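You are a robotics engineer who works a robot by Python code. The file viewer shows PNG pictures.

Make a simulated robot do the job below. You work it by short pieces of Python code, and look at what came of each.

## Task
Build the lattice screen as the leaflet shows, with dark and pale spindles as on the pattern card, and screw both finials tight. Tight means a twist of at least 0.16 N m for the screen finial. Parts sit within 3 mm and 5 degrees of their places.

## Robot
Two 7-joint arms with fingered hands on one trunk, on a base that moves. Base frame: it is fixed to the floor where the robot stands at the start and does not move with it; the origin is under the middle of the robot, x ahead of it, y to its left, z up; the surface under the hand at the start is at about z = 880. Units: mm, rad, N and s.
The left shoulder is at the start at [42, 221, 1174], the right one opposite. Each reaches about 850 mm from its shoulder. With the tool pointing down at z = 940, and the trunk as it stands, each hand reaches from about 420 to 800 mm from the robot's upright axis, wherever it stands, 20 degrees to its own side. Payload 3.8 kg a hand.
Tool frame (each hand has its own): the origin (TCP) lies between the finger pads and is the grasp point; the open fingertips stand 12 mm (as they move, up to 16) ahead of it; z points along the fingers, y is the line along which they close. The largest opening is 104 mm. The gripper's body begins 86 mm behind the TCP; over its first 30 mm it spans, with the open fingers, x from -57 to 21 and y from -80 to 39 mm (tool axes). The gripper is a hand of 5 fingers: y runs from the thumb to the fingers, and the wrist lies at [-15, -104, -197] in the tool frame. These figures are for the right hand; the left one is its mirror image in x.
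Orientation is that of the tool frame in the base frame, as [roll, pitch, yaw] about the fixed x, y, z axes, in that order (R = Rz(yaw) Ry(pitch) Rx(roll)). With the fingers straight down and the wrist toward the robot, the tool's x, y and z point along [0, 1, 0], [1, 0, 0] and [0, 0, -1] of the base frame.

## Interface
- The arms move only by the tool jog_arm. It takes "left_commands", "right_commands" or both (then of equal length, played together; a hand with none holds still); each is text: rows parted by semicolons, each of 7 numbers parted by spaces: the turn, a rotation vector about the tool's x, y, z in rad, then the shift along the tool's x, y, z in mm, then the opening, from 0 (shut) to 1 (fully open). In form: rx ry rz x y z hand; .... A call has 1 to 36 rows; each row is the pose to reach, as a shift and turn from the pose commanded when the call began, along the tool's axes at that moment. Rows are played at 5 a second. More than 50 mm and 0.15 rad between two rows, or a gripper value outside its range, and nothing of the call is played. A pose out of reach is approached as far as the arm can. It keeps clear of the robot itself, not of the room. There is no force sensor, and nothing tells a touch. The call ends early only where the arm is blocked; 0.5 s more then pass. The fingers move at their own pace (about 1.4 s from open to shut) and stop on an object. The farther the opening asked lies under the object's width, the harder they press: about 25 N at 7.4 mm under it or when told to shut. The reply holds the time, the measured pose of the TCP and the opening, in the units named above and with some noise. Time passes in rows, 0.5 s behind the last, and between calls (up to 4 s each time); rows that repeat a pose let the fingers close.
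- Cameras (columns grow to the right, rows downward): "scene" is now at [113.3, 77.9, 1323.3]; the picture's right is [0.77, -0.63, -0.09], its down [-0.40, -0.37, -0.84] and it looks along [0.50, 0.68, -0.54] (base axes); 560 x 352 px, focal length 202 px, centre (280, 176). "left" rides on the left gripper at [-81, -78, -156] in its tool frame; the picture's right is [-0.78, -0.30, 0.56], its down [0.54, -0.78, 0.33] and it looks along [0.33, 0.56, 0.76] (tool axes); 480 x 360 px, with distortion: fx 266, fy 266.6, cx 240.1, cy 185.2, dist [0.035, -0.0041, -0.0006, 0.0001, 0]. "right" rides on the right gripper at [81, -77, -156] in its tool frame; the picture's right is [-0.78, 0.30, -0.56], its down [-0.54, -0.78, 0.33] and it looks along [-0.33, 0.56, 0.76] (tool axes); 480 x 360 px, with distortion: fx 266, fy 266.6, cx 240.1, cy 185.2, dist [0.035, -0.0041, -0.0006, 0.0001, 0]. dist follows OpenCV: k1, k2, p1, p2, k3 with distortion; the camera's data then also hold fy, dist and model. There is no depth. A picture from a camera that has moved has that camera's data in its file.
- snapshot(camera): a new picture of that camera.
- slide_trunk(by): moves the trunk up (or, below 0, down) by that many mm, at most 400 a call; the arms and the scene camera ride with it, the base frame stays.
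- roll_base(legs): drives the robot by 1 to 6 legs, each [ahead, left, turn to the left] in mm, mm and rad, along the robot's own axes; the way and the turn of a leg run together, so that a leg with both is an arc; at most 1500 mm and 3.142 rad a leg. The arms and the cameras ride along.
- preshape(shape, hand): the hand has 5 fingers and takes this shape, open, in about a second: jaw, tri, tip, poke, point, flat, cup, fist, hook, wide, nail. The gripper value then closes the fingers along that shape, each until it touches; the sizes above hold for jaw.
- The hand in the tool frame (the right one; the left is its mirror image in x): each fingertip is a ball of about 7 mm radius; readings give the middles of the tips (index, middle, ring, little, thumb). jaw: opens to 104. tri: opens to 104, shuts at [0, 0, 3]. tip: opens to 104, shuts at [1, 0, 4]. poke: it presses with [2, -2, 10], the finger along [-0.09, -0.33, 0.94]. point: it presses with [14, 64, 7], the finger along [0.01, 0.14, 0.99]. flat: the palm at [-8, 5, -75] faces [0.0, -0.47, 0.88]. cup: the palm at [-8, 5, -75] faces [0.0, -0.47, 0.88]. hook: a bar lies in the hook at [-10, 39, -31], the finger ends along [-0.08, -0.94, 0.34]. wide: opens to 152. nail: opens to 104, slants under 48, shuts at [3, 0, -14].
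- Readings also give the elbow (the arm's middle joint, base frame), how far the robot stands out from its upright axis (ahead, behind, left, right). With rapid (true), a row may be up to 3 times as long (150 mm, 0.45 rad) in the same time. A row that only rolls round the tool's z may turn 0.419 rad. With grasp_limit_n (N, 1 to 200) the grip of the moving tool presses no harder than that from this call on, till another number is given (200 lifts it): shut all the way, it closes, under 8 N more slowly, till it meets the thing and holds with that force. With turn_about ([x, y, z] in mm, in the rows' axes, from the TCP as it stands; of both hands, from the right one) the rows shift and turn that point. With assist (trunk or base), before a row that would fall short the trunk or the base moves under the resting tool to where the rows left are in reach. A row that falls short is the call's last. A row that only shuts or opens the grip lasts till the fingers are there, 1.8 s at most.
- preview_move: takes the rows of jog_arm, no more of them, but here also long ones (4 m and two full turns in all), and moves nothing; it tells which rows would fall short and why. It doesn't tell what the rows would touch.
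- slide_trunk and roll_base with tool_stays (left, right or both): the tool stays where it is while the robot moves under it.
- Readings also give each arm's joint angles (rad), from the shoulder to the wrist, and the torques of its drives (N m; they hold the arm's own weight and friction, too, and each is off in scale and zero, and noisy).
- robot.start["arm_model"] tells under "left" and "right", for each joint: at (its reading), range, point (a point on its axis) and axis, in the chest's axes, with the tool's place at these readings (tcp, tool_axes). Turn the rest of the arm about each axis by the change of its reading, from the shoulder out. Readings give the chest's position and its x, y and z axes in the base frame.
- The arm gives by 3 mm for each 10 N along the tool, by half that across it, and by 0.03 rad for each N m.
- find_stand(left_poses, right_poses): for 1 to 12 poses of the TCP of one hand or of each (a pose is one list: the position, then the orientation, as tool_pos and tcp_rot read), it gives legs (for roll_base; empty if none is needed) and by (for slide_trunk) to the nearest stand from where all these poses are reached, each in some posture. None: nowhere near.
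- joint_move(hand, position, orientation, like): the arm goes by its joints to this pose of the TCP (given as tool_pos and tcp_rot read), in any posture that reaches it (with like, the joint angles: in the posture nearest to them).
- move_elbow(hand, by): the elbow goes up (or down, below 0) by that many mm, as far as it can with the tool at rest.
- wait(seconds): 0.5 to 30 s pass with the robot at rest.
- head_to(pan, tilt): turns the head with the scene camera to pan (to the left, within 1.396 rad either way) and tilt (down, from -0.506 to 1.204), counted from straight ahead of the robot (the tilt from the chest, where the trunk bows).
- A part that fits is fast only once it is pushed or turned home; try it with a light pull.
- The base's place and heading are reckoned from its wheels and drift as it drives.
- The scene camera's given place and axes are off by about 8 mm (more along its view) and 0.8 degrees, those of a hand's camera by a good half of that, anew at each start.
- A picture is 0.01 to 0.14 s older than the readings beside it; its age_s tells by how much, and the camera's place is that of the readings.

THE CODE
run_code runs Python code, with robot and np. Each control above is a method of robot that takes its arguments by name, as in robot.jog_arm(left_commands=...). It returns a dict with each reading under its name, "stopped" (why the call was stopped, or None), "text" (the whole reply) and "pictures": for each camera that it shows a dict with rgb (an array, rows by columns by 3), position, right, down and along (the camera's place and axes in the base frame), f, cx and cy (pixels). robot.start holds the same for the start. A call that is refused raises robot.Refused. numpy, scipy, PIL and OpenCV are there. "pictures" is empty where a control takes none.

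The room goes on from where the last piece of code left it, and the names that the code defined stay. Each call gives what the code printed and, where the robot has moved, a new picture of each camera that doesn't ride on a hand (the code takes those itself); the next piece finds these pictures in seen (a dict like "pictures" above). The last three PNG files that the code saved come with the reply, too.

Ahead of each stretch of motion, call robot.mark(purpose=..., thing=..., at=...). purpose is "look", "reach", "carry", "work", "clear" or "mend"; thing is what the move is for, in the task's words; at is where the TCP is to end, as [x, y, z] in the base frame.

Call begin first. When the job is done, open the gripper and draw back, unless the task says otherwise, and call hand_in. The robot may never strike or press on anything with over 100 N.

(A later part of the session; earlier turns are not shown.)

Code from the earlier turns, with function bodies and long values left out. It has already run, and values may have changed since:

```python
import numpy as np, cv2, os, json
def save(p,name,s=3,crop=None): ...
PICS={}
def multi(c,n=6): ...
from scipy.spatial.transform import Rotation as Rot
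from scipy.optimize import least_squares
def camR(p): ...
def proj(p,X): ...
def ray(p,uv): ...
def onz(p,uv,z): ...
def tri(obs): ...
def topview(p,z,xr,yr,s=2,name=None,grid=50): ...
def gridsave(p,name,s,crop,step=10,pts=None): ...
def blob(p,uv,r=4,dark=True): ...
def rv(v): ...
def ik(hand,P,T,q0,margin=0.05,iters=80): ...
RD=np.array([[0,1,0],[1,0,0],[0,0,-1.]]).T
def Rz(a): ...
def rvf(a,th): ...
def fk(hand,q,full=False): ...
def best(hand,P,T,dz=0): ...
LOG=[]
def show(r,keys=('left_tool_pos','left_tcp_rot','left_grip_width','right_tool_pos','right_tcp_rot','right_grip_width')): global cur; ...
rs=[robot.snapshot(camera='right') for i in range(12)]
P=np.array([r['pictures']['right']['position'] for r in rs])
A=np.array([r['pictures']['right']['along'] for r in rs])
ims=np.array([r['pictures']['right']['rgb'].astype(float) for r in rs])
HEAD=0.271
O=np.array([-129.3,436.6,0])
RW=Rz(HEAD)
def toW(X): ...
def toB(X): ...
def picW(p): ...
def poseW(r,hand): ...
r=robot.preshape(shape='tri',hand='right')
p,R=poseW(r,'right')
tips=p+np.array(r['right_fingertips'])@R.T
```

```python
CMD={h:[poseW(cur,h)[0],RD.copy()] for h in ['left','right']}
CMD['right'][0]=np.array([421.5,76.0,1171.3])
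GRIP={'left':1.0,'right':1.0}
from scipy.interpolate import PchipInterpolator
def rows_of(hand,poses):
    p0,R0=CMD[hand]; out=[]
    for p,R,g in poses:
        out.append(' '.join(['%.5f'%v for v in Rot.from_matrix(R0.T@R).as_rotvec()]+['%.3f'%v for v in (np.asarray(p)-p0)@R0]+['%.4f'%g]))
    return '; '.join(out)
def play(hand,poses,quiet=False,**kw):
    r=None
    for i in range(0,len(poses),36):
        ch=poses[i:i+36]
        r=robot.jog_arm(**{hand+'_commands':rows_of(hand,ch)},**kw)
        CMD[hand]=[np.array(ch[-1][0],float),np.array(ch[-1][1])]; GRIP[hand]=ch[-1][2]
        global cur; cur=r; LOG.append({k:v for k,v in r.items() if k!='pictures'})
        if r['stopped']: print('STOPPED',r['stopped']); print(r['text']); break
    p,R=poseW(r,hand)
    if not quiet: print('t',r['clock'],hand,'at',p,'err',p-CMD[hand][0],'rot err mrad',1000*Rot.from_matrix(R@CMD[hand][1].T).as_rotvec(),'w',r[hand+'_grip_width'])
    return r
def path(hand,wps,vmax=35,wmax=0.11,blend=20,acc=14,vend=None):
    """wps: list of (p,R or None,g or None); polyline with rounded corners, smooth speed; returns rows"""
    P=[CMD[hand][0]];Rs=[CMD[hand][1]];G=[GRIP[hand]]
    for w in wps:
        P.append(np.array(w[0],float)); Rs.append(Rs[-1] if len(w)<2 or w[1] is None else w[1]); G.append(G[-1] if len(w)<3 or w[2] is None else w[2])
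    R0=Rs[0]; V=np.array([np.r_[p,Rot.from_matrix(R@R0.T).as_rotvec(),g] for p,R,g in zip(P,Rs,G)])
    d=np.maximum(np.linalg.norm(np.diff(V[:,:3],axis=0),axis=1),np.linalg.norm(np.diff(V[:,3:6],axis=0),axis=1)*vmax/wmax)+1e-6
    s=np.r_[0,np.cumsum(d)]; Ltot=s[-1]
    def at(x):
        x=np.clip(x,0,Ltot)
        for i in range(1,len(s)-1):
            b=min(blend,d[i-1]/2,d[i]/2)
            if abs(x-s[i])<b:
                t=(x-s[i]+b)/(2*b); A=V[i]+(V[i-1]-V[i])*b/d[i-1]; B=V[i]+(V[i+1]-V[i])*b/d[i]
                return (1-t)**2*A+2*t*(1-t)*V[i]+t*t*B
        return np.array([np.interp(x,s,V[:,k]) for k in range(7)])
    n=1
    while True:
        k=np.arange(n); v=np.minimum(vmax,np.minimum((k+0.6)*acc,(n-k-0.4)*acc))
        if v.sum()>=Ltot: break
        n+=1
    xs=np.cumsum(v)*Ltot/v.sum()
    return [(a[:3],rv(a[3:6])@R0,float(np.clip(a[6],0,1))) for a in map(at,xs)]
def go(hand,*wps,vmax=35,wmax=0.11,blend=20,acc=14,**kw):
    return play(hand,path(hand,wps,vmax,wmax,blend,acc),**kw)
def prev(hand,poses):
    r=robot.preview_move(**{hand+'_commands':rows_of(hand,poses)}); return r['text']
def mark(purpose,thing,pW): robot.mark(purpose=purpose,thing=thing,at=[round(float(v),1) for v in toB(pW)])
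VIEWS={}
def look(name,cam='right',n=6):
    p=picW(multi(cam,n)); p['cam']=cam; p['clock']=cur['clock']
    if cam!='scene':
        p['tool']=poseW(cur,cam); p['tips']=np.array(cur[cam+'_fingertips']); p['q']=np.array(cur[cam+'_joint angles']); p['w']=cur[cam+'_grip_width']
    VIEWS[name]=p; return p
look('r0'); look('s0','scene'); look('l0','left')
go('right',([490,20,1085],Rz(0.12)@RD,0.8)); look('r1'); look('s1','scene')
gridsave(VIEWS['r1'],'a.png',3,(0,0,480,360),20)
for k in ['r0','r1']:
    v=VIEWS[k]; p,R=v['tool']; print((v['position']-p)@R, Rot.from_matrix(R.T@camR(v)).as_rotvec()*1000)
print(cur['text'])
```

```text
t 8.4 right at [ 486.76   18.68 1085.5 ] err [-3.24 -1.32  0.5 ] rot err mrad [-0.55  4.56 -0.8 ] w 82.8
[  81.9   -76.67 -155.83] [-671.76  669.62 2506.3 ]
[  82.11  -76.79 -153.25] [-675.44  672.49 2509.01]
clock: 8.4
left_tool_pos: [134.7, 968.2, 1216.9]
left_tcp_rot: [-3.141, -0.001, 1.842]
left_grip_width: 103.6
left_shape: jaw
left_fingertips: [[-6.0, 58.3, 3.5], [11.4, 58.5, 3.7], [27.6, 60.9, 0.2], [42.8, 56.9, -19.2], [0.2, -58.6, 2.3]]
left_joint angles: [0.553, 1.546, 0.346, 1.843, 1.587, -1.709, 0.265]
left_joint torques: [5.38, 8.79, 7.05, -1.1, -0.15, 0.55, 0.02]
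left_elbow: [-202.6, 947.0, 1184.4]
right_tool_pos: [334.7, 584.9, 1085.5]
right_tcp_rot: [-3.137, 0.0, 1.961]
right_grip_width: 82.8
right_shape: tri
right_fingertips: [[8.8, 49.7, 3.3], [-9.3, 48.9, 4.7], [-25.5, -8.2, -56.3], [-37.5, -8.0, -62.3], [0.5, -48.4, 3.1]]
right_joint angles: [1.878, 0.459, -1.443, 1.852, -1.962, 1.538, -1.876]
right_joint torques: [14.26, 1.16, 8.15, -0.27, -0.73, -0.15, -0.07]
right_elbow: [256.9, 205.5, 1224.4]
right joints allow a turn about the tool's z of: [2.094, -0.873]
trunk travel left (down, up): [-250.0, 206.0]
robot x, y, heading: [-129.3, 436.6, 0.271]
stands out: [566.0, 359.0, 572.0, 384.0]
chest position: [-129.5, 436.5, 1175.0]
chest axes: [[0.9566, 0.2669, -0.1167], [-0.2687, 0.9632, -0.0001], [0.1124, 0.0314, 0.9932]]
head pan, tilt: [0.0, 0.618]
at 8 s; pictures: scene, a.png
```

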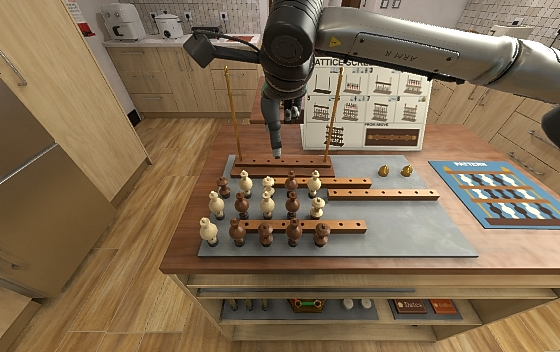

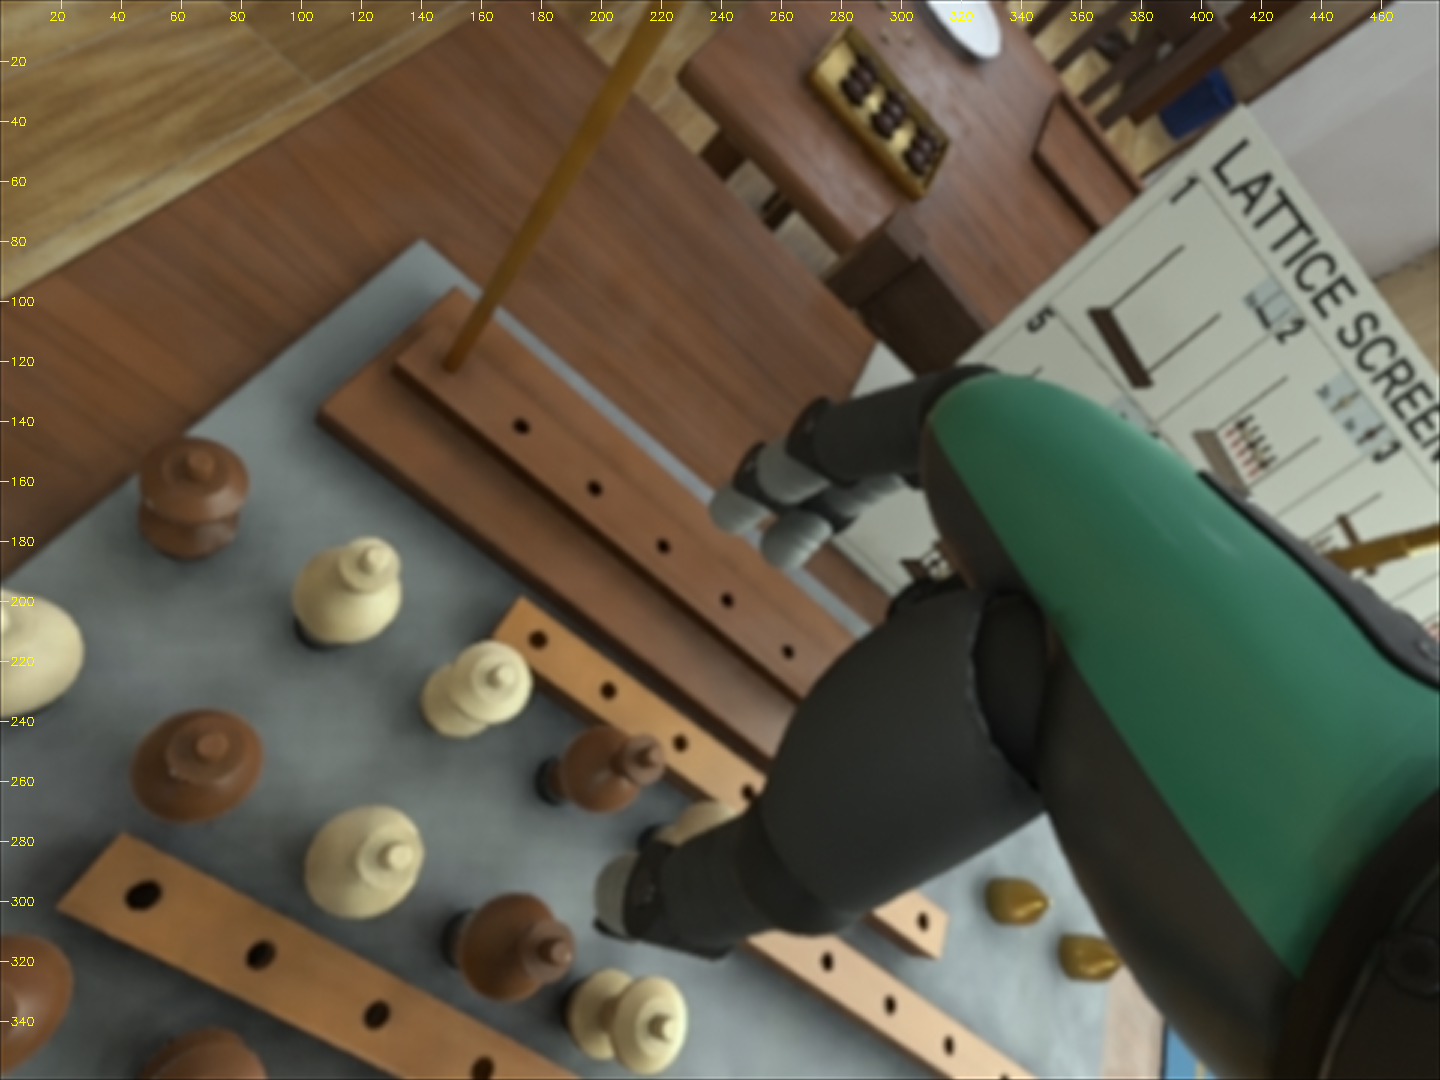

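```python
V=VIEWS
OBS={} # (view,point)->uv
def addblob(v,k,uv,r=4): OBS[(v,k)]=blob(V[v],np.array(uv,float),r); return OBS[(v,k)]
def g3(x,y): return (x/3-0.5,y/3-0.5)
for k,a,b in [('H1',(567,462),(521,426)),('H2',(626,503),(594,488)),('H3',(681,541),(663,546)),('H4',(733,578),(727,600)),('H5',(782,611),(787,651)),
 ('R1_0',(599,623),(538,639)),('R1_1',(653,655),(608,690)),('R1_2',(709,689),(680,743)),('R3_0',(376,820),(143,895)),('R3_1',(454,854),(261,955)),('R3_2',(532,889),(376,1014))]:
    addblob('r0',k,g3(*a),4); addblob('r1',k,g3(*b),6 if k[:2]=='R3' else 5)
    print(k,tri([(V['r0'],OBS[('r0',k)]),(V['r1'],OBS[('r1',k)])]))
for k,a,b in [('C1top',(698,700),(645,757)),('C2top',(583,654),(500,678)),('C3top',(498,584),(374,560)),('C4top',(372,530),(199,463)),('B2top',(544,776),(399,856)),('B1top',(652,830),(555,952))]:
    print(k,tri([(V['r0'],g3(*a)),(V['r1'],g3(*b))]))
```

```text
H1 (array([633.38,  97.9 , 916.85]), [array([-0.41,  0.56]), array([ 0.6 , -0.68])])
H2 (array([635.24,  52.53, 913.71]), [array([-0.41,  0.56]), array([ 0.59, -0.67])])
H3 (array([638.1 ,   6.17, 909.11]), [array([-0.41,  0.56]), array([ 0.59, -0.67])])
H4 (array([642.08, -41.72, 902.9 ]), [array([-0.41,  0.56]), array([ 0.59, -0.67])])
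H5 (array([ 657.28, -100.09,  880.78]), [array([-0.4 ,  0.54]), array([ 0.57, -0.63])])
R1_0 (array([552.27,  34.55, 914.76]), [array([-0.16,  0.82]), array([ 0.34, -1.08])])
R1_1 (array([551.75,  -4.12, 916.98]), [array([-0.06,  0.84]), array([ 0.21, -1.13])])
R1_2 (array([556.19, -50.76, 907.71]), [array([0.09, 0.7 ]), array([-0.02, -0.94])])
R3_0 (array([406.99,  91.36, 917.68]), [array([0.17, 0.83]), array([-0.01, -1.31])])
R3_1 (array([407.33,  52.95, 922.65]), [array([0.23, 0.67]), array([-0.15, -1.08])])
R3_2 (array([408.05,  10.73, 923.51]), [array([0.31, 0.56]), array([-0.31, -0.94])])
C1top (array([ 500.91,   -0.73, 1002.48]), [array([0.16, 0.91]), array([-0.09, -1.37])])
C2top (array([518.55,  43.26, 940.41]), [array([-0.07,  1.05]), array([ 0.28, -1.45])])
C3top (array([515.99, 104.78, 966.32]), [array([-0.2 ,  0.69]), array([ 0.41, -0.95])])
C4top (array([513.51, 165.47, 952.28]), [array([-0.17,  0.47]), array([ 0.34, -0.64])])
B2top (array([444.18,  43.28, 969.81]), [array([0.44, 1.4 ]), array([-0.33, -2.25])])
B1top (array([440.78,  -8.59, 988.29]), [array([0.67, 0.9 ]), array([-0.82, -1.56])])
at 8 s; pictures: none, as the robot has not moved
```

```python
go('right',([519,-17,1015],Rz(0.2)@RD,0.62)); look('r2'); look('s2','scene')
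gridsave(VIEWS['r2'],'a.png',3,(0,0,480,360),20)
gridsave(VIEWS['s2'],'b.png',7,(190,110,400,265),10)
for k in ['r0','r1','r2']:
    v=VIEWS[k]; p,R=v['tool']; print((v['position']-p)@R, Rot.from_matrix(R.T@camR(v)).as_rotvec()*1000)
print(cur['right_fingertips'],cur['chest position'],cur['chest axes'])
```

```text
t 10.0 right at [ 517.22  -18.53 1014.7 ] err [-1.78 -1.53 -0.3 ] rot err mrad [-3.8  -1.38  1.2 ] w 65.1
[  81.9   -76.67 -155.83] [-671.76  669.62 2506.3 ]
[  82.11  -76.79 -153.25] [-675.44  672.49 2509.01]
[  81.44  -76.58 -154.37] [-674.83  672.93 2507.3 ]
[[9.0, 39.4, 4.1], [-9.0, 39.5, 3.9], [-23.9, -6.8, -54.4], [-37.5, -8.0, -62.3], [-0.2, -39.0, 2.8]] [-129.6, 436.5, 1175.0] [[0.9566, 0.2669, -0.1166], [-0.2687, 0.9632, -0.0001], [0.1123, 0.0314, 0.9932]]
at 10 s; pictures: scene, a.png, b.png
```

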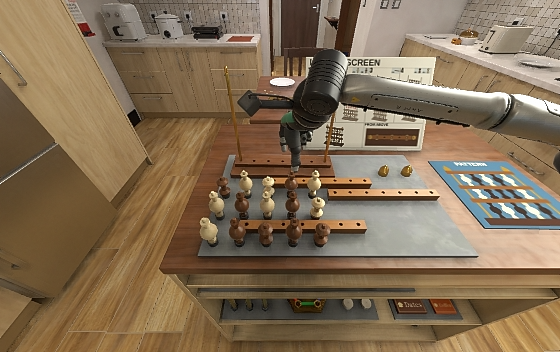

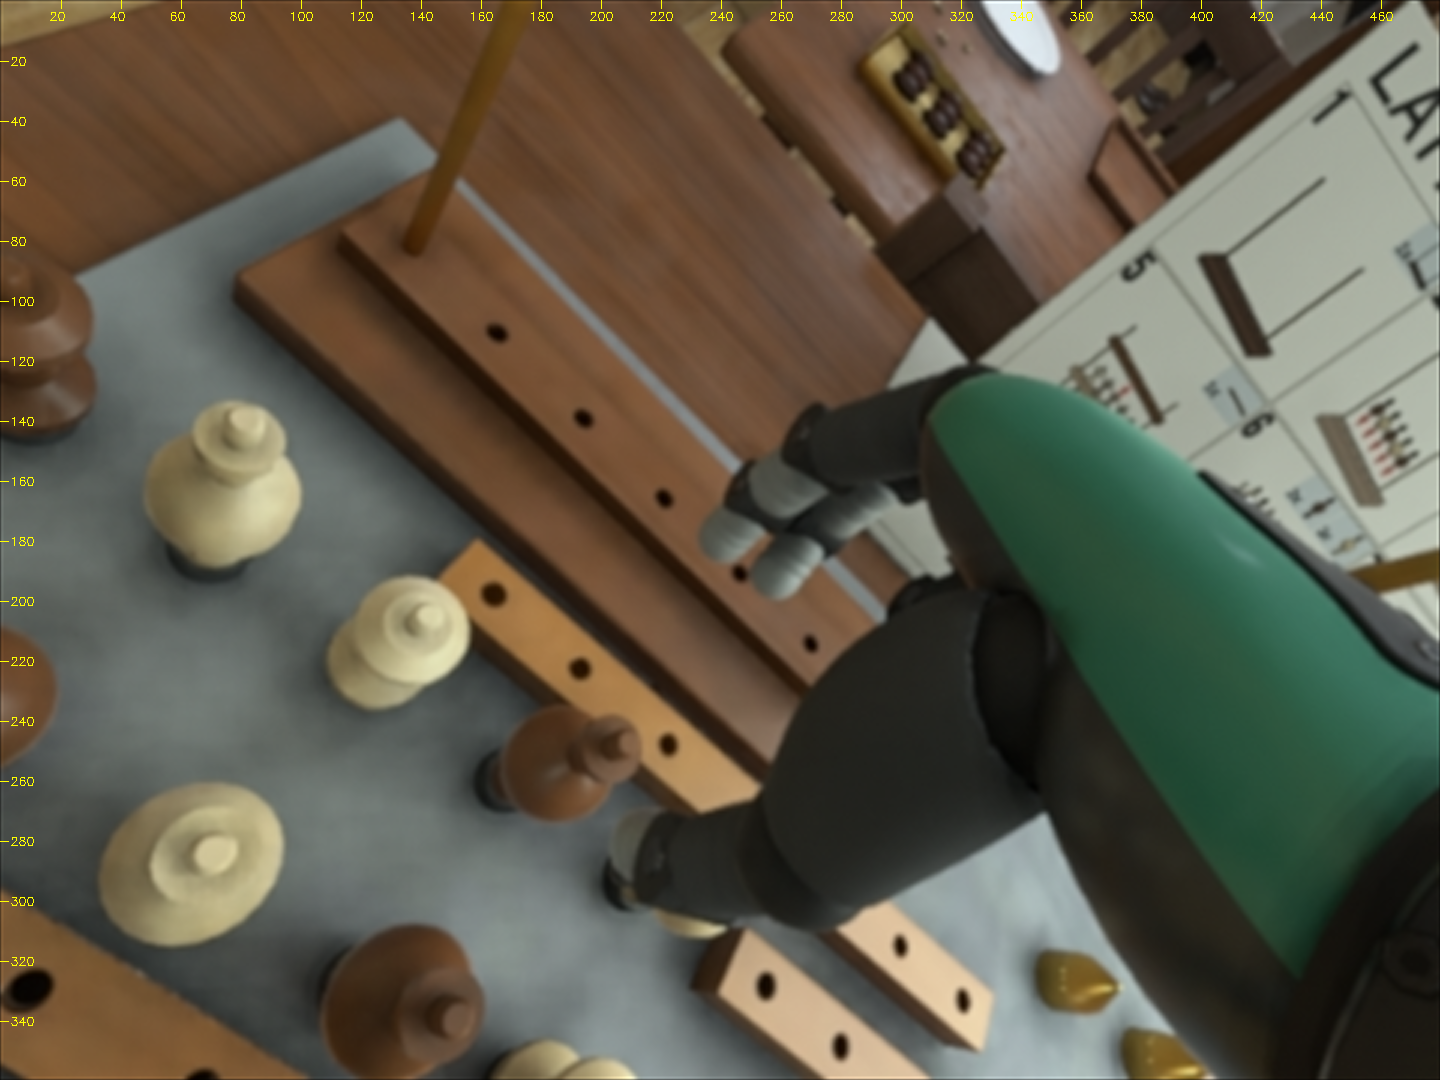

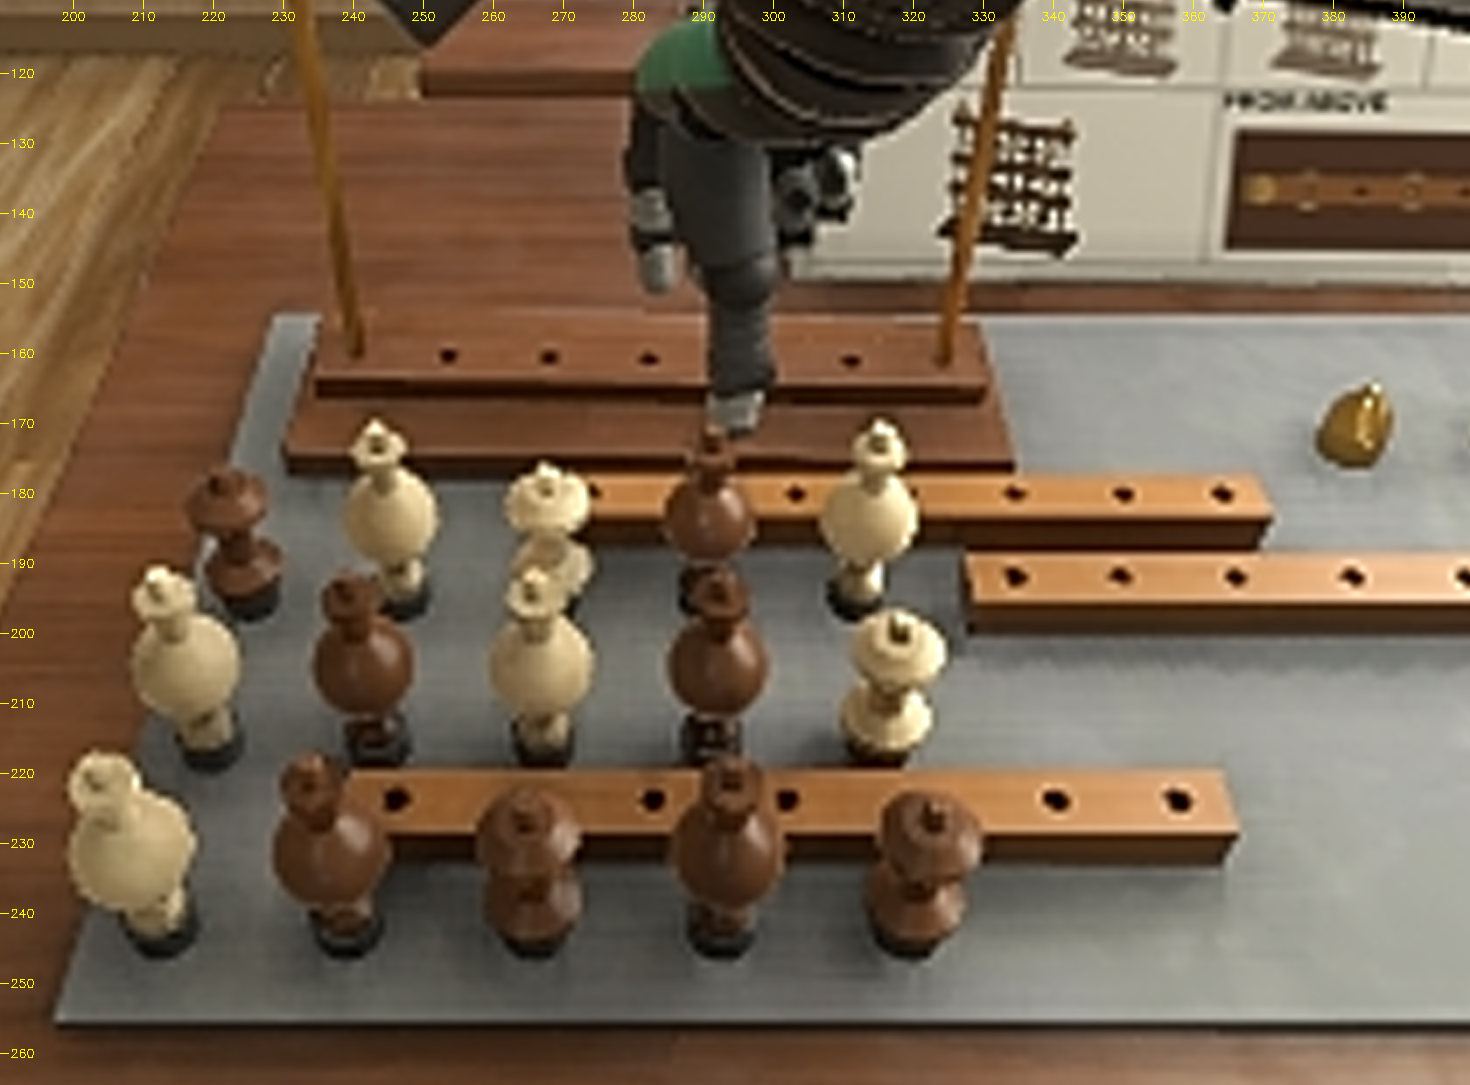

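```python
for k,a in [('H1',(497,333)),('H2',(583,418)),('H3',(664,498)),('H5',(810,643)),('R1_0',(493,595)),('R1_1',(580,668)),('R1_2',(668,745)),('R2_0',(766,986)),('R2_1',(840,1046)),('R1_5',(900,946)),('R1_6',(963,1000))]:
    addblob('r2',k,g3(*a),7 if k in('R1_0','R2_0','R2_1') else 6)
for k,a in [('R2_1',(827,961)),('R2_2',(889,1004)),('R2_3',(949,1045)),('R1_6',(923,920))]: addblob('r1',k,g3(*a),5)
for k,a in [('R2_3',(925,890)),('R2_4',(969,914)),('R2_5',(1009,937)),('R2_6',(1046,958)),('R3_5',(734,979)),('R3_6',(787,1003)),('R1_3',(762,721))]: addblob('r0',k,g3(*a),4)
for v in ['s0','s1','s2']:
    dy=0 if v=='s0' else -1.5
    for k,a in [('H1',(253.8,162)),('H2',(268.2,162)),('H3',(282.4,162.3)),('H4',(296.6,162.4)),('H5',(311,162.6)),('R1_2',(303.3,181.5)),('R1_4',(334.5,181.5)),('R1_5',(350,181.5)),('R1_6',(364,181.5)),
        ('R2_0',(334.6,193.3)),('R2_1',(349.5,193.3)),('R2_2',(366,193.3)),('R2_3',(382.6,193.3)),('R2_4',(399,193.3)),('R2_5',(415.5,193.3)),('R2_6',(430.3,193.3)),('R3_0',(246.5,225)),('R3_2',(283,225)),('R3_3',(302,225)),('R3_5',(340,225)),('R3_6',(357.8,225))]:
        if v=='s2' and k=='H4': continue
        if v=='s1' and k=='H3': continue
        addblob(v,k,(a[0],a[1]+dy),3)
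for v,lst in {'r0':[('tC1',(698,700)),('tC2',(583,654)),('tC3',(498,584)),('tC4',(372,530)),('tB2',(544,776)),('tB1',(652,830)),('tB4',(293,648)),('tA4',(176,823)),('tA2',(459,941))],
  'r1':[('tC1',(645,757)),('tC2',(500,678)),('tC3',(374,560)),('tC4',(199,463)),('tB2',(399,856)),('tB1',(555,952)),('tB3',(212,745)),('tB0',(664,1027))],
  'r2':[('tC1',(623,745)),('tC2',(426,618)),('tC3',(246,421)),('tB2',(216,854)),('tB1',(453,1019))]}.items():
    for k,a in lst: OBS[(v,k)]=np.array(g3(*a))
TYP={'A0':'sd','A1':'bd','A2':'sd','A3':'bd','A4':'bp','B0':'sp','B1':'bd','B2':'bp','B3':'bd','B4':'bp','C0':'bp','C1':'bd','C2':'sp','C3':'bp','C4':'sd'}
PAR={'sx':635,'sy':0,'syaw':0,'sz':918,'p':45,'e':40,'rz':906,'R1x':560,'R1y':-100,'R1a':0,'R2x':515,'R2y':-262,'R2a':0,'R3x':412,'R3y':-43,'R3a':0,
 'gx':376,'gy':-78,'ga':0,'gdx':72,'gdy':60,'zb':972,'zs':955}
for c in ['right','left','scene']:
    for i in range(6): PAR['m%s%d'%(c,i)]=0
PRI={}
for c in ['right','left','scene']:
    for i in range(6): PRI['m%s%d'%(c,i)]=(0,(8 if c=='scene' else 4.5) if i>=3 else (14 if c=='scene' else 8))
def SP(P,k):
    if k[0]=='H':
        i=int(k[1]); o=[2*P['p']+P['e'],2*P['p'],P['p'],0,-P['p'],-2*P['p'],-2*P['p']-P['e']][i]
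        return np.array([P['sx']-o*np.sin(P['syaw']/1e3),P['sy']+o*np.cos(P['syaw']/1e3),P['sz']])
    if k[0]=='R':
        n=k[:2];i=int(k[3]); o=[2*P['p']+P['e'],2*P['p'],P['p'],0,-P['p'],-2*P['p'],-2*P['p']-P['e']][i]
        return np.array([P[n+'x']-o*np.sin(P[n+'a']/1e3),P[n+'y']+o*np.cos(P[n+'a']/1e3),P['rz']])
    if k[0]=='t':
        a='ABC'.index(k[1])*P['gdx'];b=int(k[2])*P['gdy'];c,s=np.cos(P['ga']/1e3),np.sin(P['ga']/1e3)
        return np.array([P['gx']+a*c-b*s,P['gy']+a*s+b*c,P['zb'] if TYP[k[1:]][0]=='b' else P['zs']])
    return np.array([P[k+'.x'],P[k+'.y'],P[k+'.z']])
def corr(p,P=None,name=None):
    P=PAR if P is None else P
    c=p['cam']; m=np.array([P['m%s%d'%(c,i)] for i in range(6)],float); R=camR(p); q=dict(p)
    pos=p['position']+R@m[3:]; R=R@rv(m[:3]/1e3)
    if name is not None and name+'/0' in P:
        e=np.array([P['%s/%d'%(name,i)] for i in range(6)]); pos=pos+e[3:]; R=rv(e[:3]/1e3)@R
    q['position']=pos; q['right'],q['down'],q['along']=R.T; return q
def CV(name): return corr(V[name],PAR,name)
def BA(vsig=(1.0,0.3),verbose=True,fixed=(),extra=None,views=None):
    vs=sorted(set(v for v,k in OBS if views is None or v in views))
    for v in vs:
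        for i in range(6):
            PAR.setdefault('%s/%d'%(v,i),0.); PRI['%s/%d'%(v,i)]=(0,vsig[0] if i<3 else vsig[1])
    keys=[k for k in PAR if k not in fixed and ('/' not in k or k.split('/')[0] in vs)]
    byv={v:[(k,uv) for (w,k),uv in OBS.items() if w==v] for v in vs}
    def f(x,det=False):
        P=dict(PAR); P.update(zip(keys,x)); res=[];D={}
        pts={}
        for v in vs:
            c=corr(V[v],P,v); ks=[k for k,uv in byv[v]]
            for k in ks:
                if k not in pts: pts[k]=SP(P,k)
            e=proj(c,np.array([pts[k] for k in ks]))-np.array([uv for k,uv in byv[v]])
            sg=np.array([0.5 if k[0]=='t' else (0.3 if V[v]['cam']=='scene' else 0.15) for k in ks])
            res.append((e/sg[:,None]).ravel()); D[v]=dict(zip(ks,e))
        if det: return D
        res.append(np.array([(P[k]-PRI[k][0])/PRI[k][1] for k in keys if k in PRI]))
        if extra: res.append(extra(P))
        return np.concatenate(res)
    s=least_squares(f,np.array([PAR[k] for k in keys],float),loss='soft_l1',f_scale=2.0)
    PAR.update(zip(keys,s.x)); cov=np.linalg.pinv(s.jac.T@s.jac); sd=dict(zip(keys,np.sqrt(np.diag(cov))))
    D=f(s.x,True)
    if verbose:
        print('cost',s.cost,'n',len(s.fun))
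        print('  '.join('%s=%.2f(%.2f)'%(k,PAR[k],sd[k]) for k in keys if '/' not in k))
        for v in vs: print(v,'rms %.2f'%np.sqrt(np.mean(np.array(list(D[v].values()))**2)),np.array([PAR['%s/%d'%(v,i)] for i in range(6)]),{k:e for k,e in D[v].items() if np.abs(e).max()>0.7})
    return D,sd
D,sd=BA((1.0,0.3)); D,sd=BA((4.0,1.0))
```

```text
cost 66.32612165788697 n 308
sx=627.67(3.13)  sy=-0.87(3.13)  syaw=-7.23(5.49)  sz=919.68(4.31)  p=44.24(0.16)  e=40.18(0.16)  rz=909.94(4.27)  R1x=553.46(3.51)  R1y=-105.08(3.35)  R1a=11.71(5.31)  R2x=509.58(4.12)  R2y=-269.29(3.70)  R2a=11.64(5.32)  R3x=407.00(3.50)  R3y=-46.96(3.45)  R3a=11.54(5.22)  gx=371.82(3.66)  gy=-85.04(3.69)  ga=9.13(5.28)  gdx=70.72(0.35)  gdy=59.74(0.28)  zb=973.64(4.33)  zs=952.97(4.37)  mright0=-12.04(3.36)  mright1=7.97(2.47)  mright2=-3.30(4.34)  mright3=3.46(3.72)  mright4=2.32(3.29)  mright5=1.41(3.70)  mleft0=-0.00(8.00)  mleft1=-0.00(8.00)  mleft2=-0.00(8.00)  mleft3=-0.00(4.50)  mleft4=0.00(4.50)  mleft5=0.00(4.50)  mscene0=-7.39(3.11)  mscene1=-6.62(4.08)  mscene2=-7.86(3.73)  mscene3=-1.30(4.17)  mscene4=2.11(4.09)  mscene5=-3.76(4.02)
r0 rms 0.45 [ 1.39  0.87 -1.35 -0.18  0.14 -0.04] {'R1_2': array([ 0.7 , -0.24]), 'tC2': array([ 1.63, -0.03]), 'tC3': array([ 1.35, -0.26]), 'tC4': array([0.81, 0.14]), 'tB2': array([1.35, 0.35]), 'tA4': array([-1.56, -0.16])}
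r1 rms 0.42 [-0.61 -0.23  0.95  0.26 -0.27 -0.13] {'tC1': array([ 2.14, -0.15]), 'tC4': array([-0.11,  0.86]), 'tB2': array([-0.88, -0.41])}
r2 rms 0.56 [-0.59 -0.73  0.18 -0.06  0.11  0.16] {'tC2': array([-0.29,  0.92]), 'tC3': array([-0.12,  2.64]), 'tB1': array([-0.11, -1.14])}
s0 rms 0.07 [-0.03 -0.01  0.21 -0.02  0.03  0.02] {}
s1 rms 0.09 [ 0.05  0.05 -0.04  0.01 -0.01 -0.01] {}
s2 rms 0.09 [-0.02 -0.01 -0.12  0.01 -0.02 -0.01] {}
cost 59.87215547364811 n 308
sx=629.30(3.95)  sy=2.77(4.03)  syaw=-5.71(6.63)  sz=921.02(4.75)  p=44.12(0.31)  e=40.06(0.30)  rz=910.98(4.72)  R1x=555.53(4.09)  R1y=-101.30(4.21)  R1a=13.42(6.52)  R2x=511.94(4.58)  R2y=-265.01(4.83)  R2a=12.71(6.52)  R3x=409.28(3.93)  R3y=-43.52(3.98)  R3a=12.94(6.45)  gx=374.07(4.03)  gy=-81.18(4.20)  ga=10.28(6.50)  gdx=70.42(0.56)  gdy=59.46(0.47)  zb=974.88(4.62)  zs=954.51(4.71)  mright0=-8.28(4.65)  mright1=8.47(3.48)  mright2=-3.30(5.25)  mright3=1.70(3.81)  mright4=-0.27(3.69)  mright5=1.43(3.84)  mleft0=-0.00(8.00)  mleft1=-0.00(8.00)  mleft2=-0.00(8.00)  mleft3=0.00(4.50)  mleft4=0.00(4.50)  mleft5=0.00(4.50)  mscene0=-5.61(3.84)  mscene1=-8.05(5.36)  mscene2=-8.32(4.91)  mscene3=-3.89(4.37)  mscene4=0.94(4.24)  mscene5=-1.64(4.39)
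r0 rms 0.44 [ 1.5   2.45 -1.78 -0.22 -0.13  0.1 ] {'tC2': array([1.62, 0.03]), 'tC3': array([ 1.3 , -0.15]), 'tC4': array([0.87, 0.25]), 'tB2': array([1.3 , 0.38]), 'tA4': array([-1.46, -0.17])}
r1 rms 0.41 [-1.1   0.52  0.85  0.42 -0.37 -0.01] {'tC1': array([ 2.02, -0.12]), 'tC4': array([-0.13,  0.85]), 'tB2': array([-1.01, -0.42]), 'tB3': array([-0.8 ,  0.02])}
r2 rms 0.51 [-2.51 -3.01 -0.14 -0.16  0.45 -0.1 ] {'tC2': array([-0.24,  0.75]), 'tC3': array([-0.05,  2.31]), 'tB2': array([-0.62, -0.75]), 'tB1': array([ 0.06, -1.11])}
s0 rms 0.07 [-0.19  0.11  0.63 -0.13  0.08  0.06] {}
s1 rms 0.09 [ 0.11  0.24  0.2   0.06 -0.02 -0.01] {}
s2 rms 0.09 [ 0.02  0.09  0.08  0.04 -0.01 -0.04] {}
at 10 s; pictures: none, as the robot has not moved
```

```python
p=picW(multi('right',16)); print(p['position']-V['r2']['position'],(p['along']-V['r2']['along'])*1000)
V['r2']['rgb']=p['rgb']
MT={'right':np.array([81.,-77,-156]),'left':np.array([-81.,-78,-156])}
M=np.array([[-0.7755,0.297,-0.557],[-0.5357,-0.7765,0.332],[-0.334,0.556,0.761]]).T; U,_,Vt=np.linalg.svd(M); M=U@Vt
MR={'right':M,'left':np.diag([-1,1,1])@M@np.diag([-1,1,1])}
def toolpose(v):
    v=V[v] if isinstance(v,str) else v
    R=camR(v)@MR[v['cam']].T; return v['position']-R@MT[v['cam']],R
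for k in ['r0','r1','r2']:
    p,R=toolpose(k); print(k,p,p-V[k]['tool'][0],Rot.from_matrix(R@V[k]['tool'][1].T).as_rotvec()*1000)
p,R=toolpose('r2'); tips=p+V['r2']['tips']@R.T
gridsave(V['r2'],'a.png',9,(140,140,300,320),10,proj(CV('r2'),tips))
gridsave(V['r2'],'b.png',9,(0,70,170,245),10)
from scipy.ndimage import gaussian_filter
def sharp(im,s=1.3,a=1.5):
    f=im.astype(float); return np.clip(f+a*(f-gaussian_filter(f,(s,s,0))),0,255).astype(np.uint8)
gridsave(PICS['s0_left'],'c.png',9,(240,270,380,360),10)
```

```text
[ 0. -0.  0.] [ 0.  0. -0.]
r0 [ 420.94   76.27 1170.69] [ 0.06  1.1  -0.41] [1.17 1.81 0.13]
r1 [ 486.72   19.6  1082.79] [-0.04  0.92 -2.71] [ 0.68 -1.03 -3.71]
r2 [ 517.6   -18.11 1013.13] [ 0.38  0.42 -1.57] [ 0.64 -1.15 -1.95]
at 10 s; pictures: a.png, b.png, c.png
```

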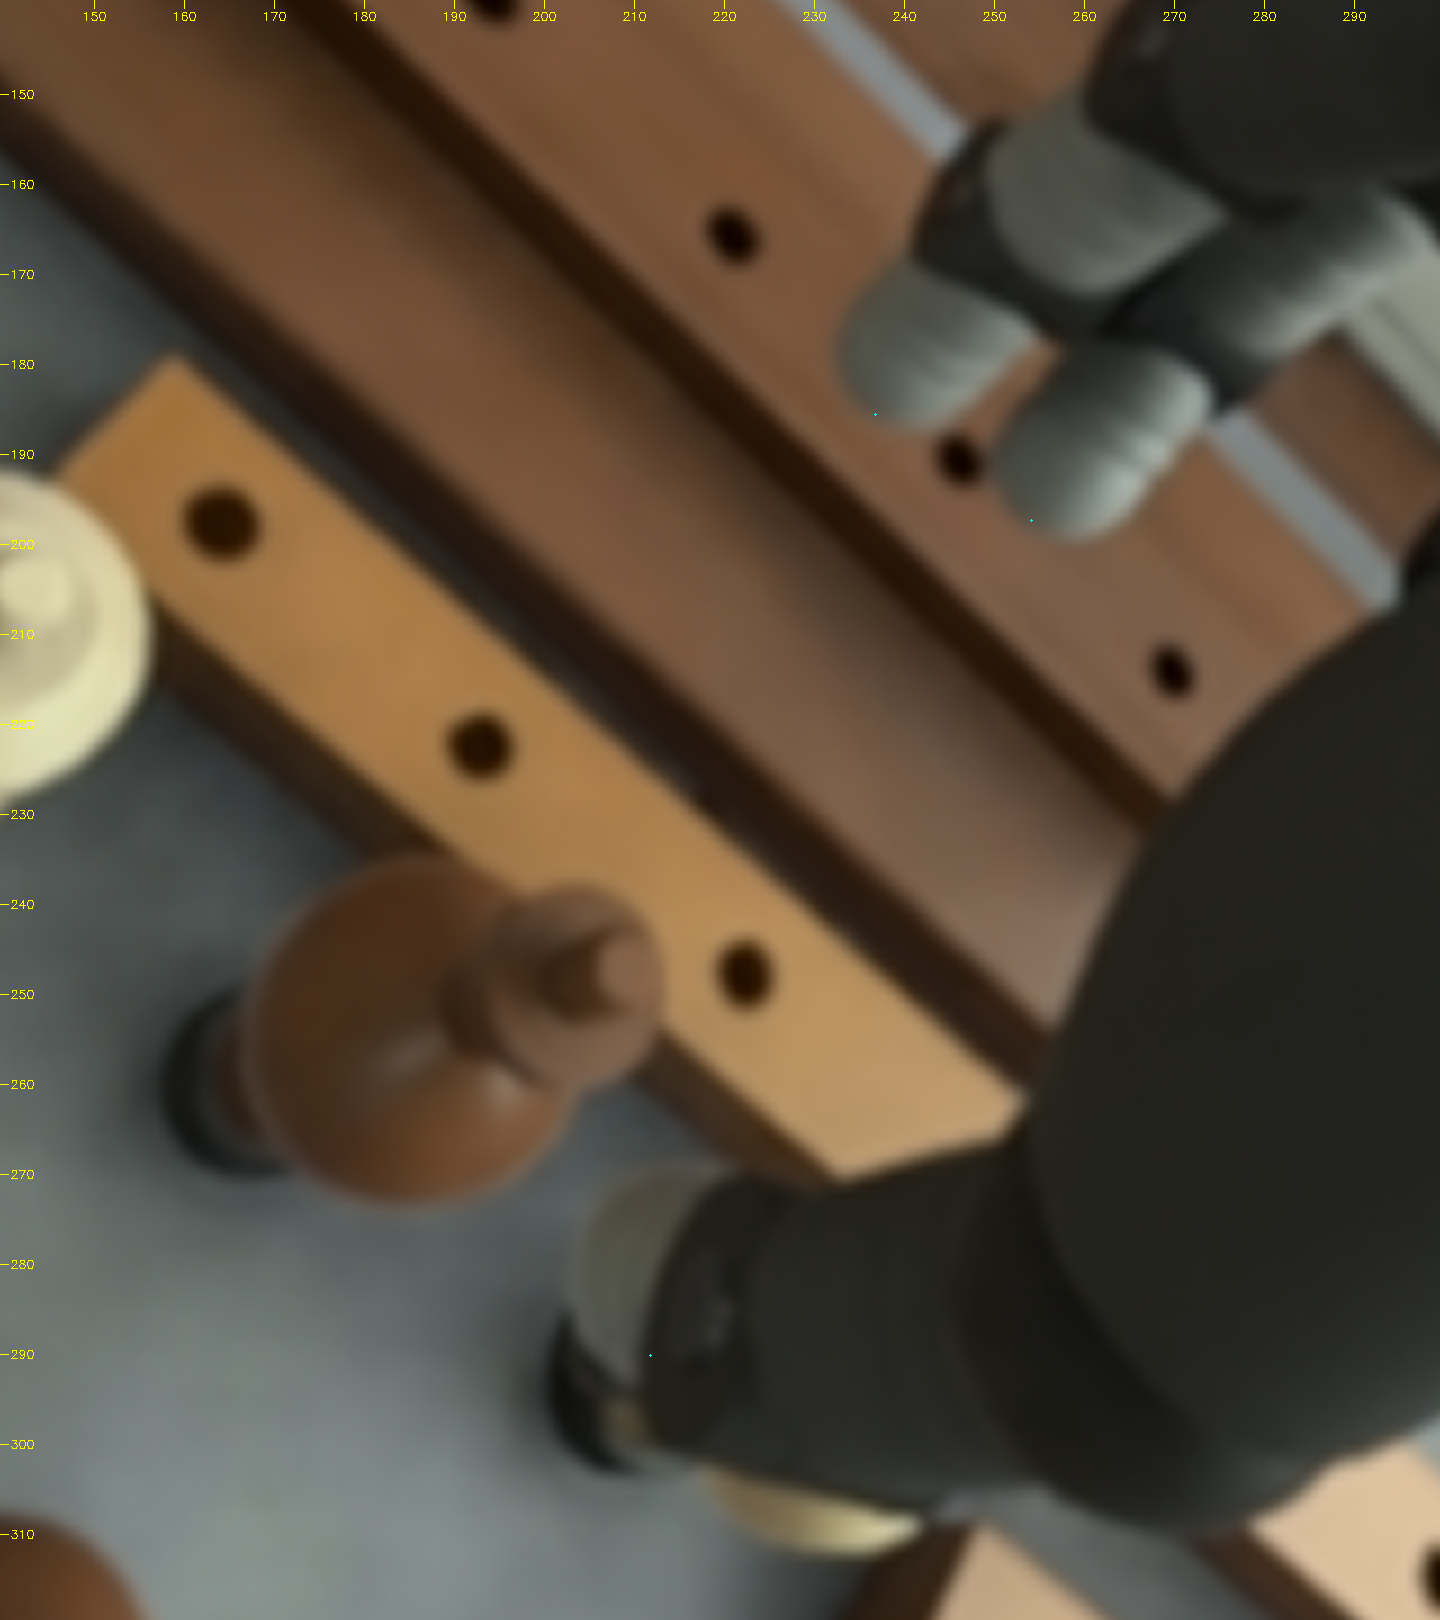

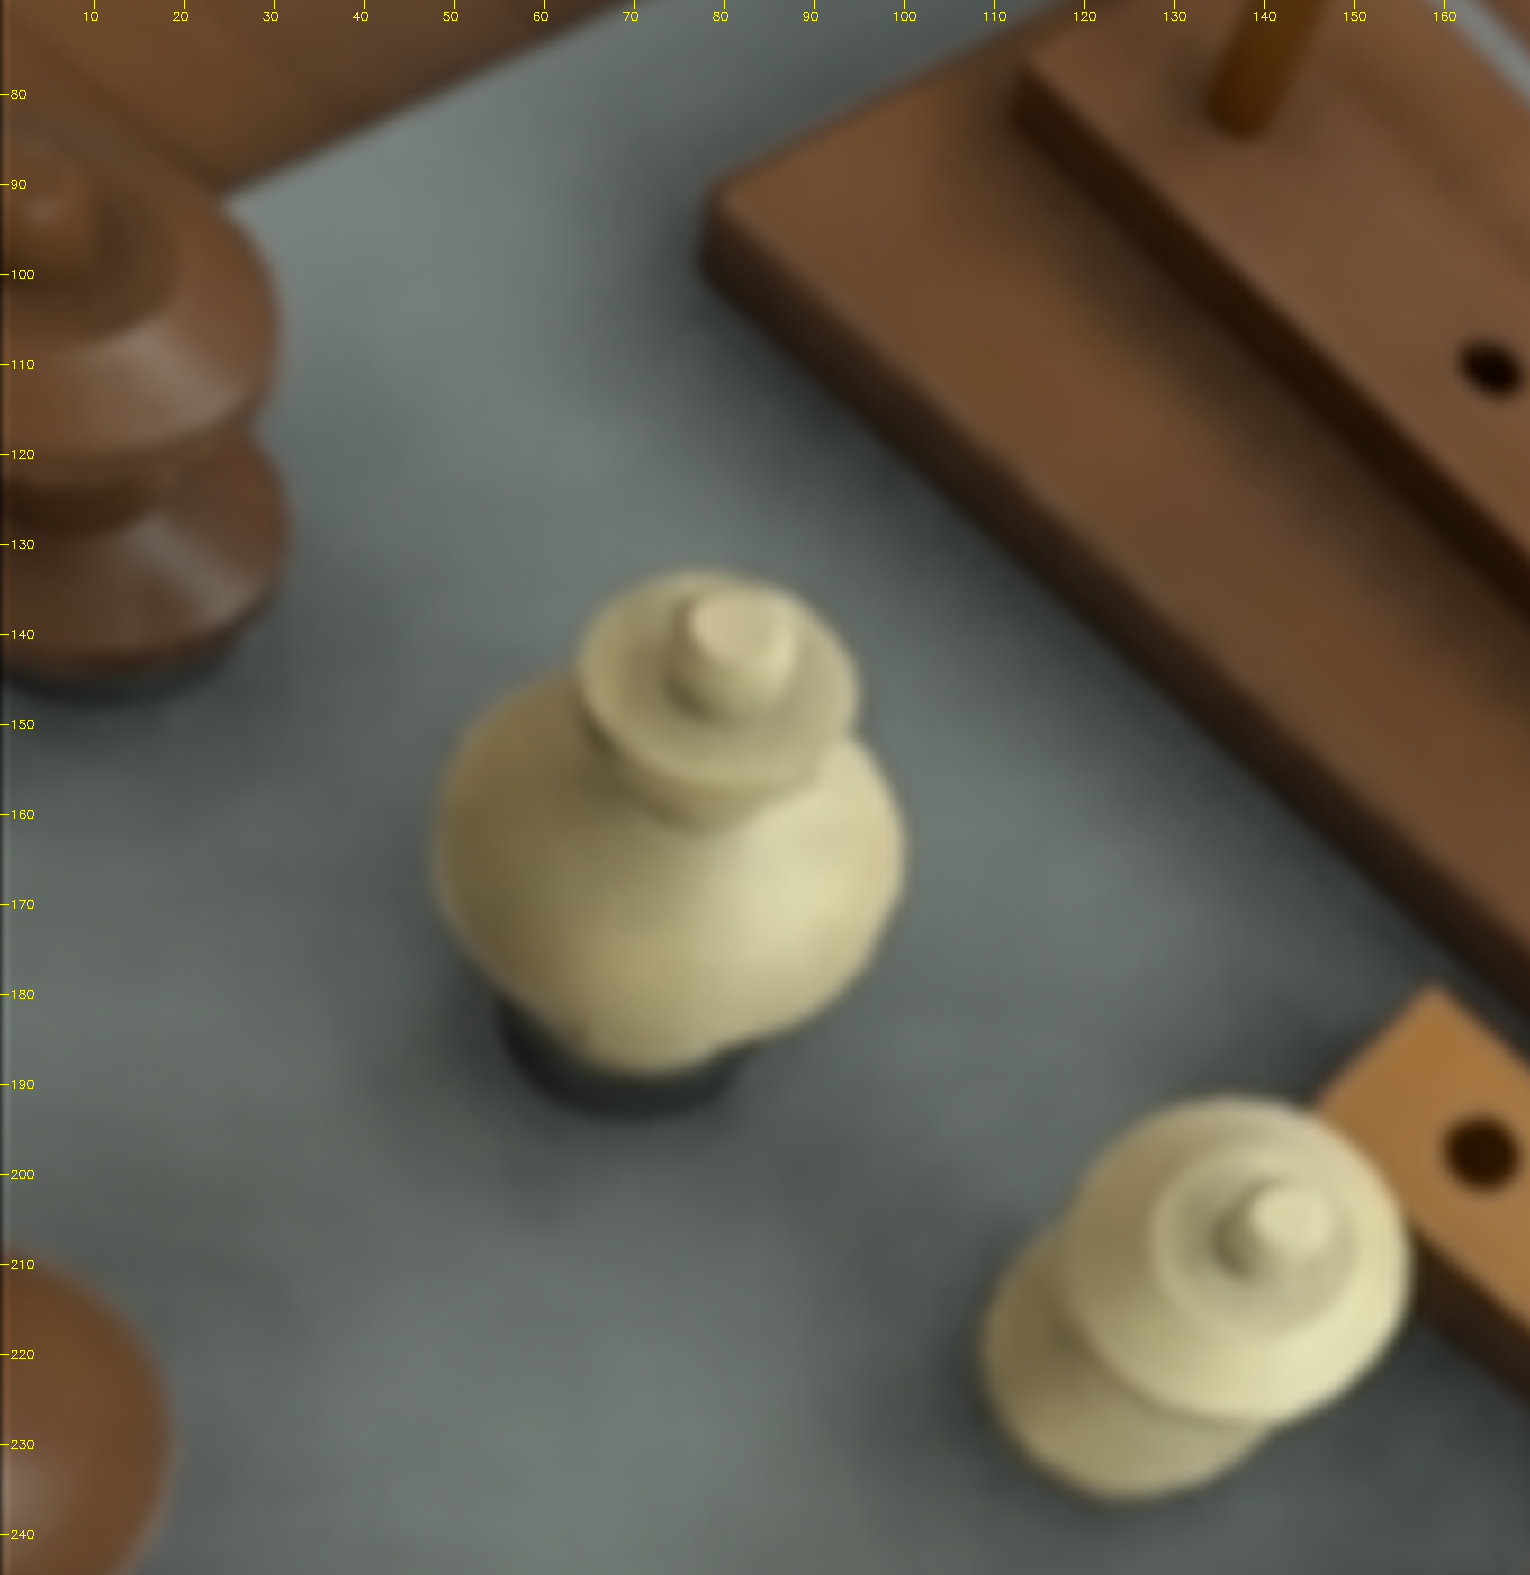

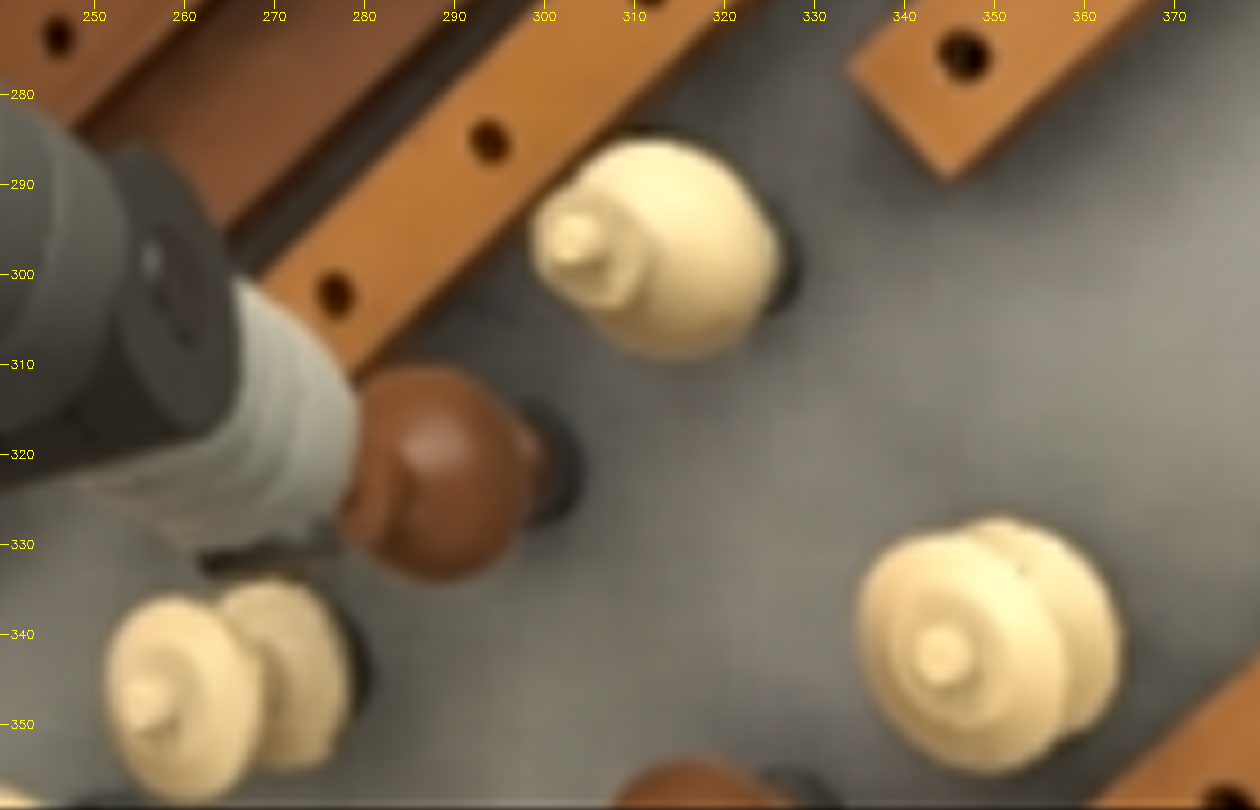

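```python
FT={}
def addtip(view,toolview,i,uv):
    p,R=toolpose(toolview); k='f%s_%d'%(toolview,i); FT[k]=(p+R@V[toolview]['tips'][i],R); OBS[(view,k)]=np.array(uv,float)
SP0=SP
def SP(P,k):
    if k[0]=='f': return FT[k][0]+FT[k][1]@np.array([P['fox'],P['foy'],P['foz']])
    return SP0(P,k)
for k in ['fox','foy','foz']: PAR[k]=0; PRI[k]=(0,0.7)
addtip('r2','r2',0,(240.8,179)); addtip('r2','r2',1,(259,191.3))
addtip('s0','r0',0,(234.8,100.5)); addtip('s0','r0',1,(245.3,101.3)); addtip('s2','r2',0,(283.4,147.9))
OBS[('r2','tC3')]=np.array([80.6,139.0]);OBS[('r2','tC2')]=np.array([142.8,204.8]);OBS[('r2','tC1')]=np.array([209,247.5])
def BA(vsig=(0.3,0.1),verbose=True,fixed=(),extra=None,views=None):
    vs=sorted(set(v for v,k in OBS if views is None or v in views))
    for v in vs:
        for i in range(6):
            PAR.setdefault('%s/%d'%(v,i),0.); PRI['%s/%d'%(v,i)]=(0,vsig[0] if i<3 else vsig[1])
    keys=[k for k in PAR if k not in fixed and ('/' not in k or k.split('/')[0] in vs)]
    byv={v:[(k,uv) for (w,k),uv in OBS.items() if w==v] for v in vs}
    SG={v:np.array([1.5 if k[0]=='t' else 0.7 if k[0]=='f' else (0.25 if V[v]['cam']=='scene' else 0.15) for k,uv in byv[v]]) for v in vs}
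    def f(x,det=False):
        P=dict(PAR); P.update(zip(keys,x)); res=[];D={}
        pts={}
        for v in vs:
            c=corr(V[v],P,v); ks=[k for k,uv in byv[v]]
            for k in ks:
                if k not in pts: pts[k]=SP(P,k)
            e=proj(c,np.array([pts[k] for k in ks]))-np.array([uv for k,uv in byv[v]])
            res.append((e/SG[v][:,None]).ravel()); D[v]=dict(zip(ks,e))
        if det: return D
        res.append(np.array([(P[k]-PRI[k][0])/PRI[k][1] for k in keys if k in PRI]))
        if extra: res.append(extra(P))
        return np.concatenate(res)
    s=least_squares(f,np.array([PAR[k] for k in keys],float),loss='soft_l1',f_scale=2.0,x_scale='jac')
    PAR.update(zip(keys,s.x)); cov=np.linalg.pinv(s.jac.T@s.jac); sd=dict(zip(keys,np.sqrt(np.diag(cov))))
    D=f(s.x,True)
    if verbose:
        print('cost',s.cost,'n',len(s.fun))
        print('  '.join('%s=%.2f(%.2f)'%(k,PAR[k],sd[k]) for k in keys if '/' not in k and sd[k]!=PRI.get(k,(0,0))[1]))
        for v in vs: print(v,'rms %.2f'%np.sqrt(np.mean(np.array([e for k,e in D[v].items() if k[0] not in 'tf'] or [0])**2)),np.array([PAR['%s/%d'%(v,i)] for i in range(6)]),{k:e for k,e in D[v].items() if (np.abs(e).max()>0.5 and k[0]!='t') or k[0]=='f'})
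    return D,sd
D,sd=BA()
```

```text
cost 57.61226597874542 n 321
sx=625.02(1.09)  sy=0.53(0.81)  syaw=-7.63(3.92)  sz=914.89(1.28)  p=44.30(0.10)  e=40.25(0.13)  rz=905.84(1.23)  R1x=550.47(1.22)  R1y=-103.67(0.92)  R1a=11.17(3.54)  R2x=506.65(1.59)  R2y=-268.22(1.19)  R2a=12.25(3.55)  R3x=404.05(1.17)  R3y=-45.57(1.10)  R3a=11.80(3.35)  gx=369.21(1.50)  gy=-83.30(1.80)  ga=9.84(4.99)  gdx=70.70(0.68)  gdy=59.72(0.49)  zb=971.18(2.60)  zs=950.09(2.83)  mright0=-16.64(1.59)  mright1=4.89(1.49)  mright2=-4.60(3.17)  mright3=-0.01(0.90)  mright4=3.07(0.89)  mright5=2.63(1.44)  mleft0=0.00(8.00)  mleft1=-0.00(8.00)  mleft2=0.00(8.00)  mleft3=-0.00(4.50)  mleft4=-0.00(4.50)  mleft5=0.00(4.50)  mscene0=-11.20(2.50)  mscene1=-6.50(2.43)  mscene2=-8.12(2.56)  mscene3=-2.85(1.72)  mscene4=5.11(1.49)  mscene5=-3.68(1.63)  fox=-0.41(0.72)  foy=-0.16(0.68)  foz=-0.11(0.69)
r0 rms 0.16 [ 0.44  0.37 -0.64 -0.12  0.09 -0.03] {'R1_2': array([ 0.75, -0.21])}
r1 rms 0.11 [-0.48 -0.45  0.53  0.23 -0.21 -0.03] {}
r2 rms 0.07 [ 0.04  0.02  0.03 -0.05  0.08  0.06] {'fr2_0': array([0.07, 0.02]), 'fr2_1': array([-0.72, -0.32])}
s0 rms 0.08 [ 0.04 -0.04  0.07  0.    0.01  0.01] {'fr0_0': array([ 0.38, -0.3 ]), 'fr0_1': array([ 0.13, -0.71])}
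s1 rms 0.10 [ 0.01  0.04 -0.01 -0.   -0.   -0.01] {}
s2 rms 0.10 [-0.05  0.01 -0.06 -0.   -0.01 -0.  ] {'fr2_0': array([0.17, 1.  ])}
at 10 s; pictures: none, as the robot has not moved
```

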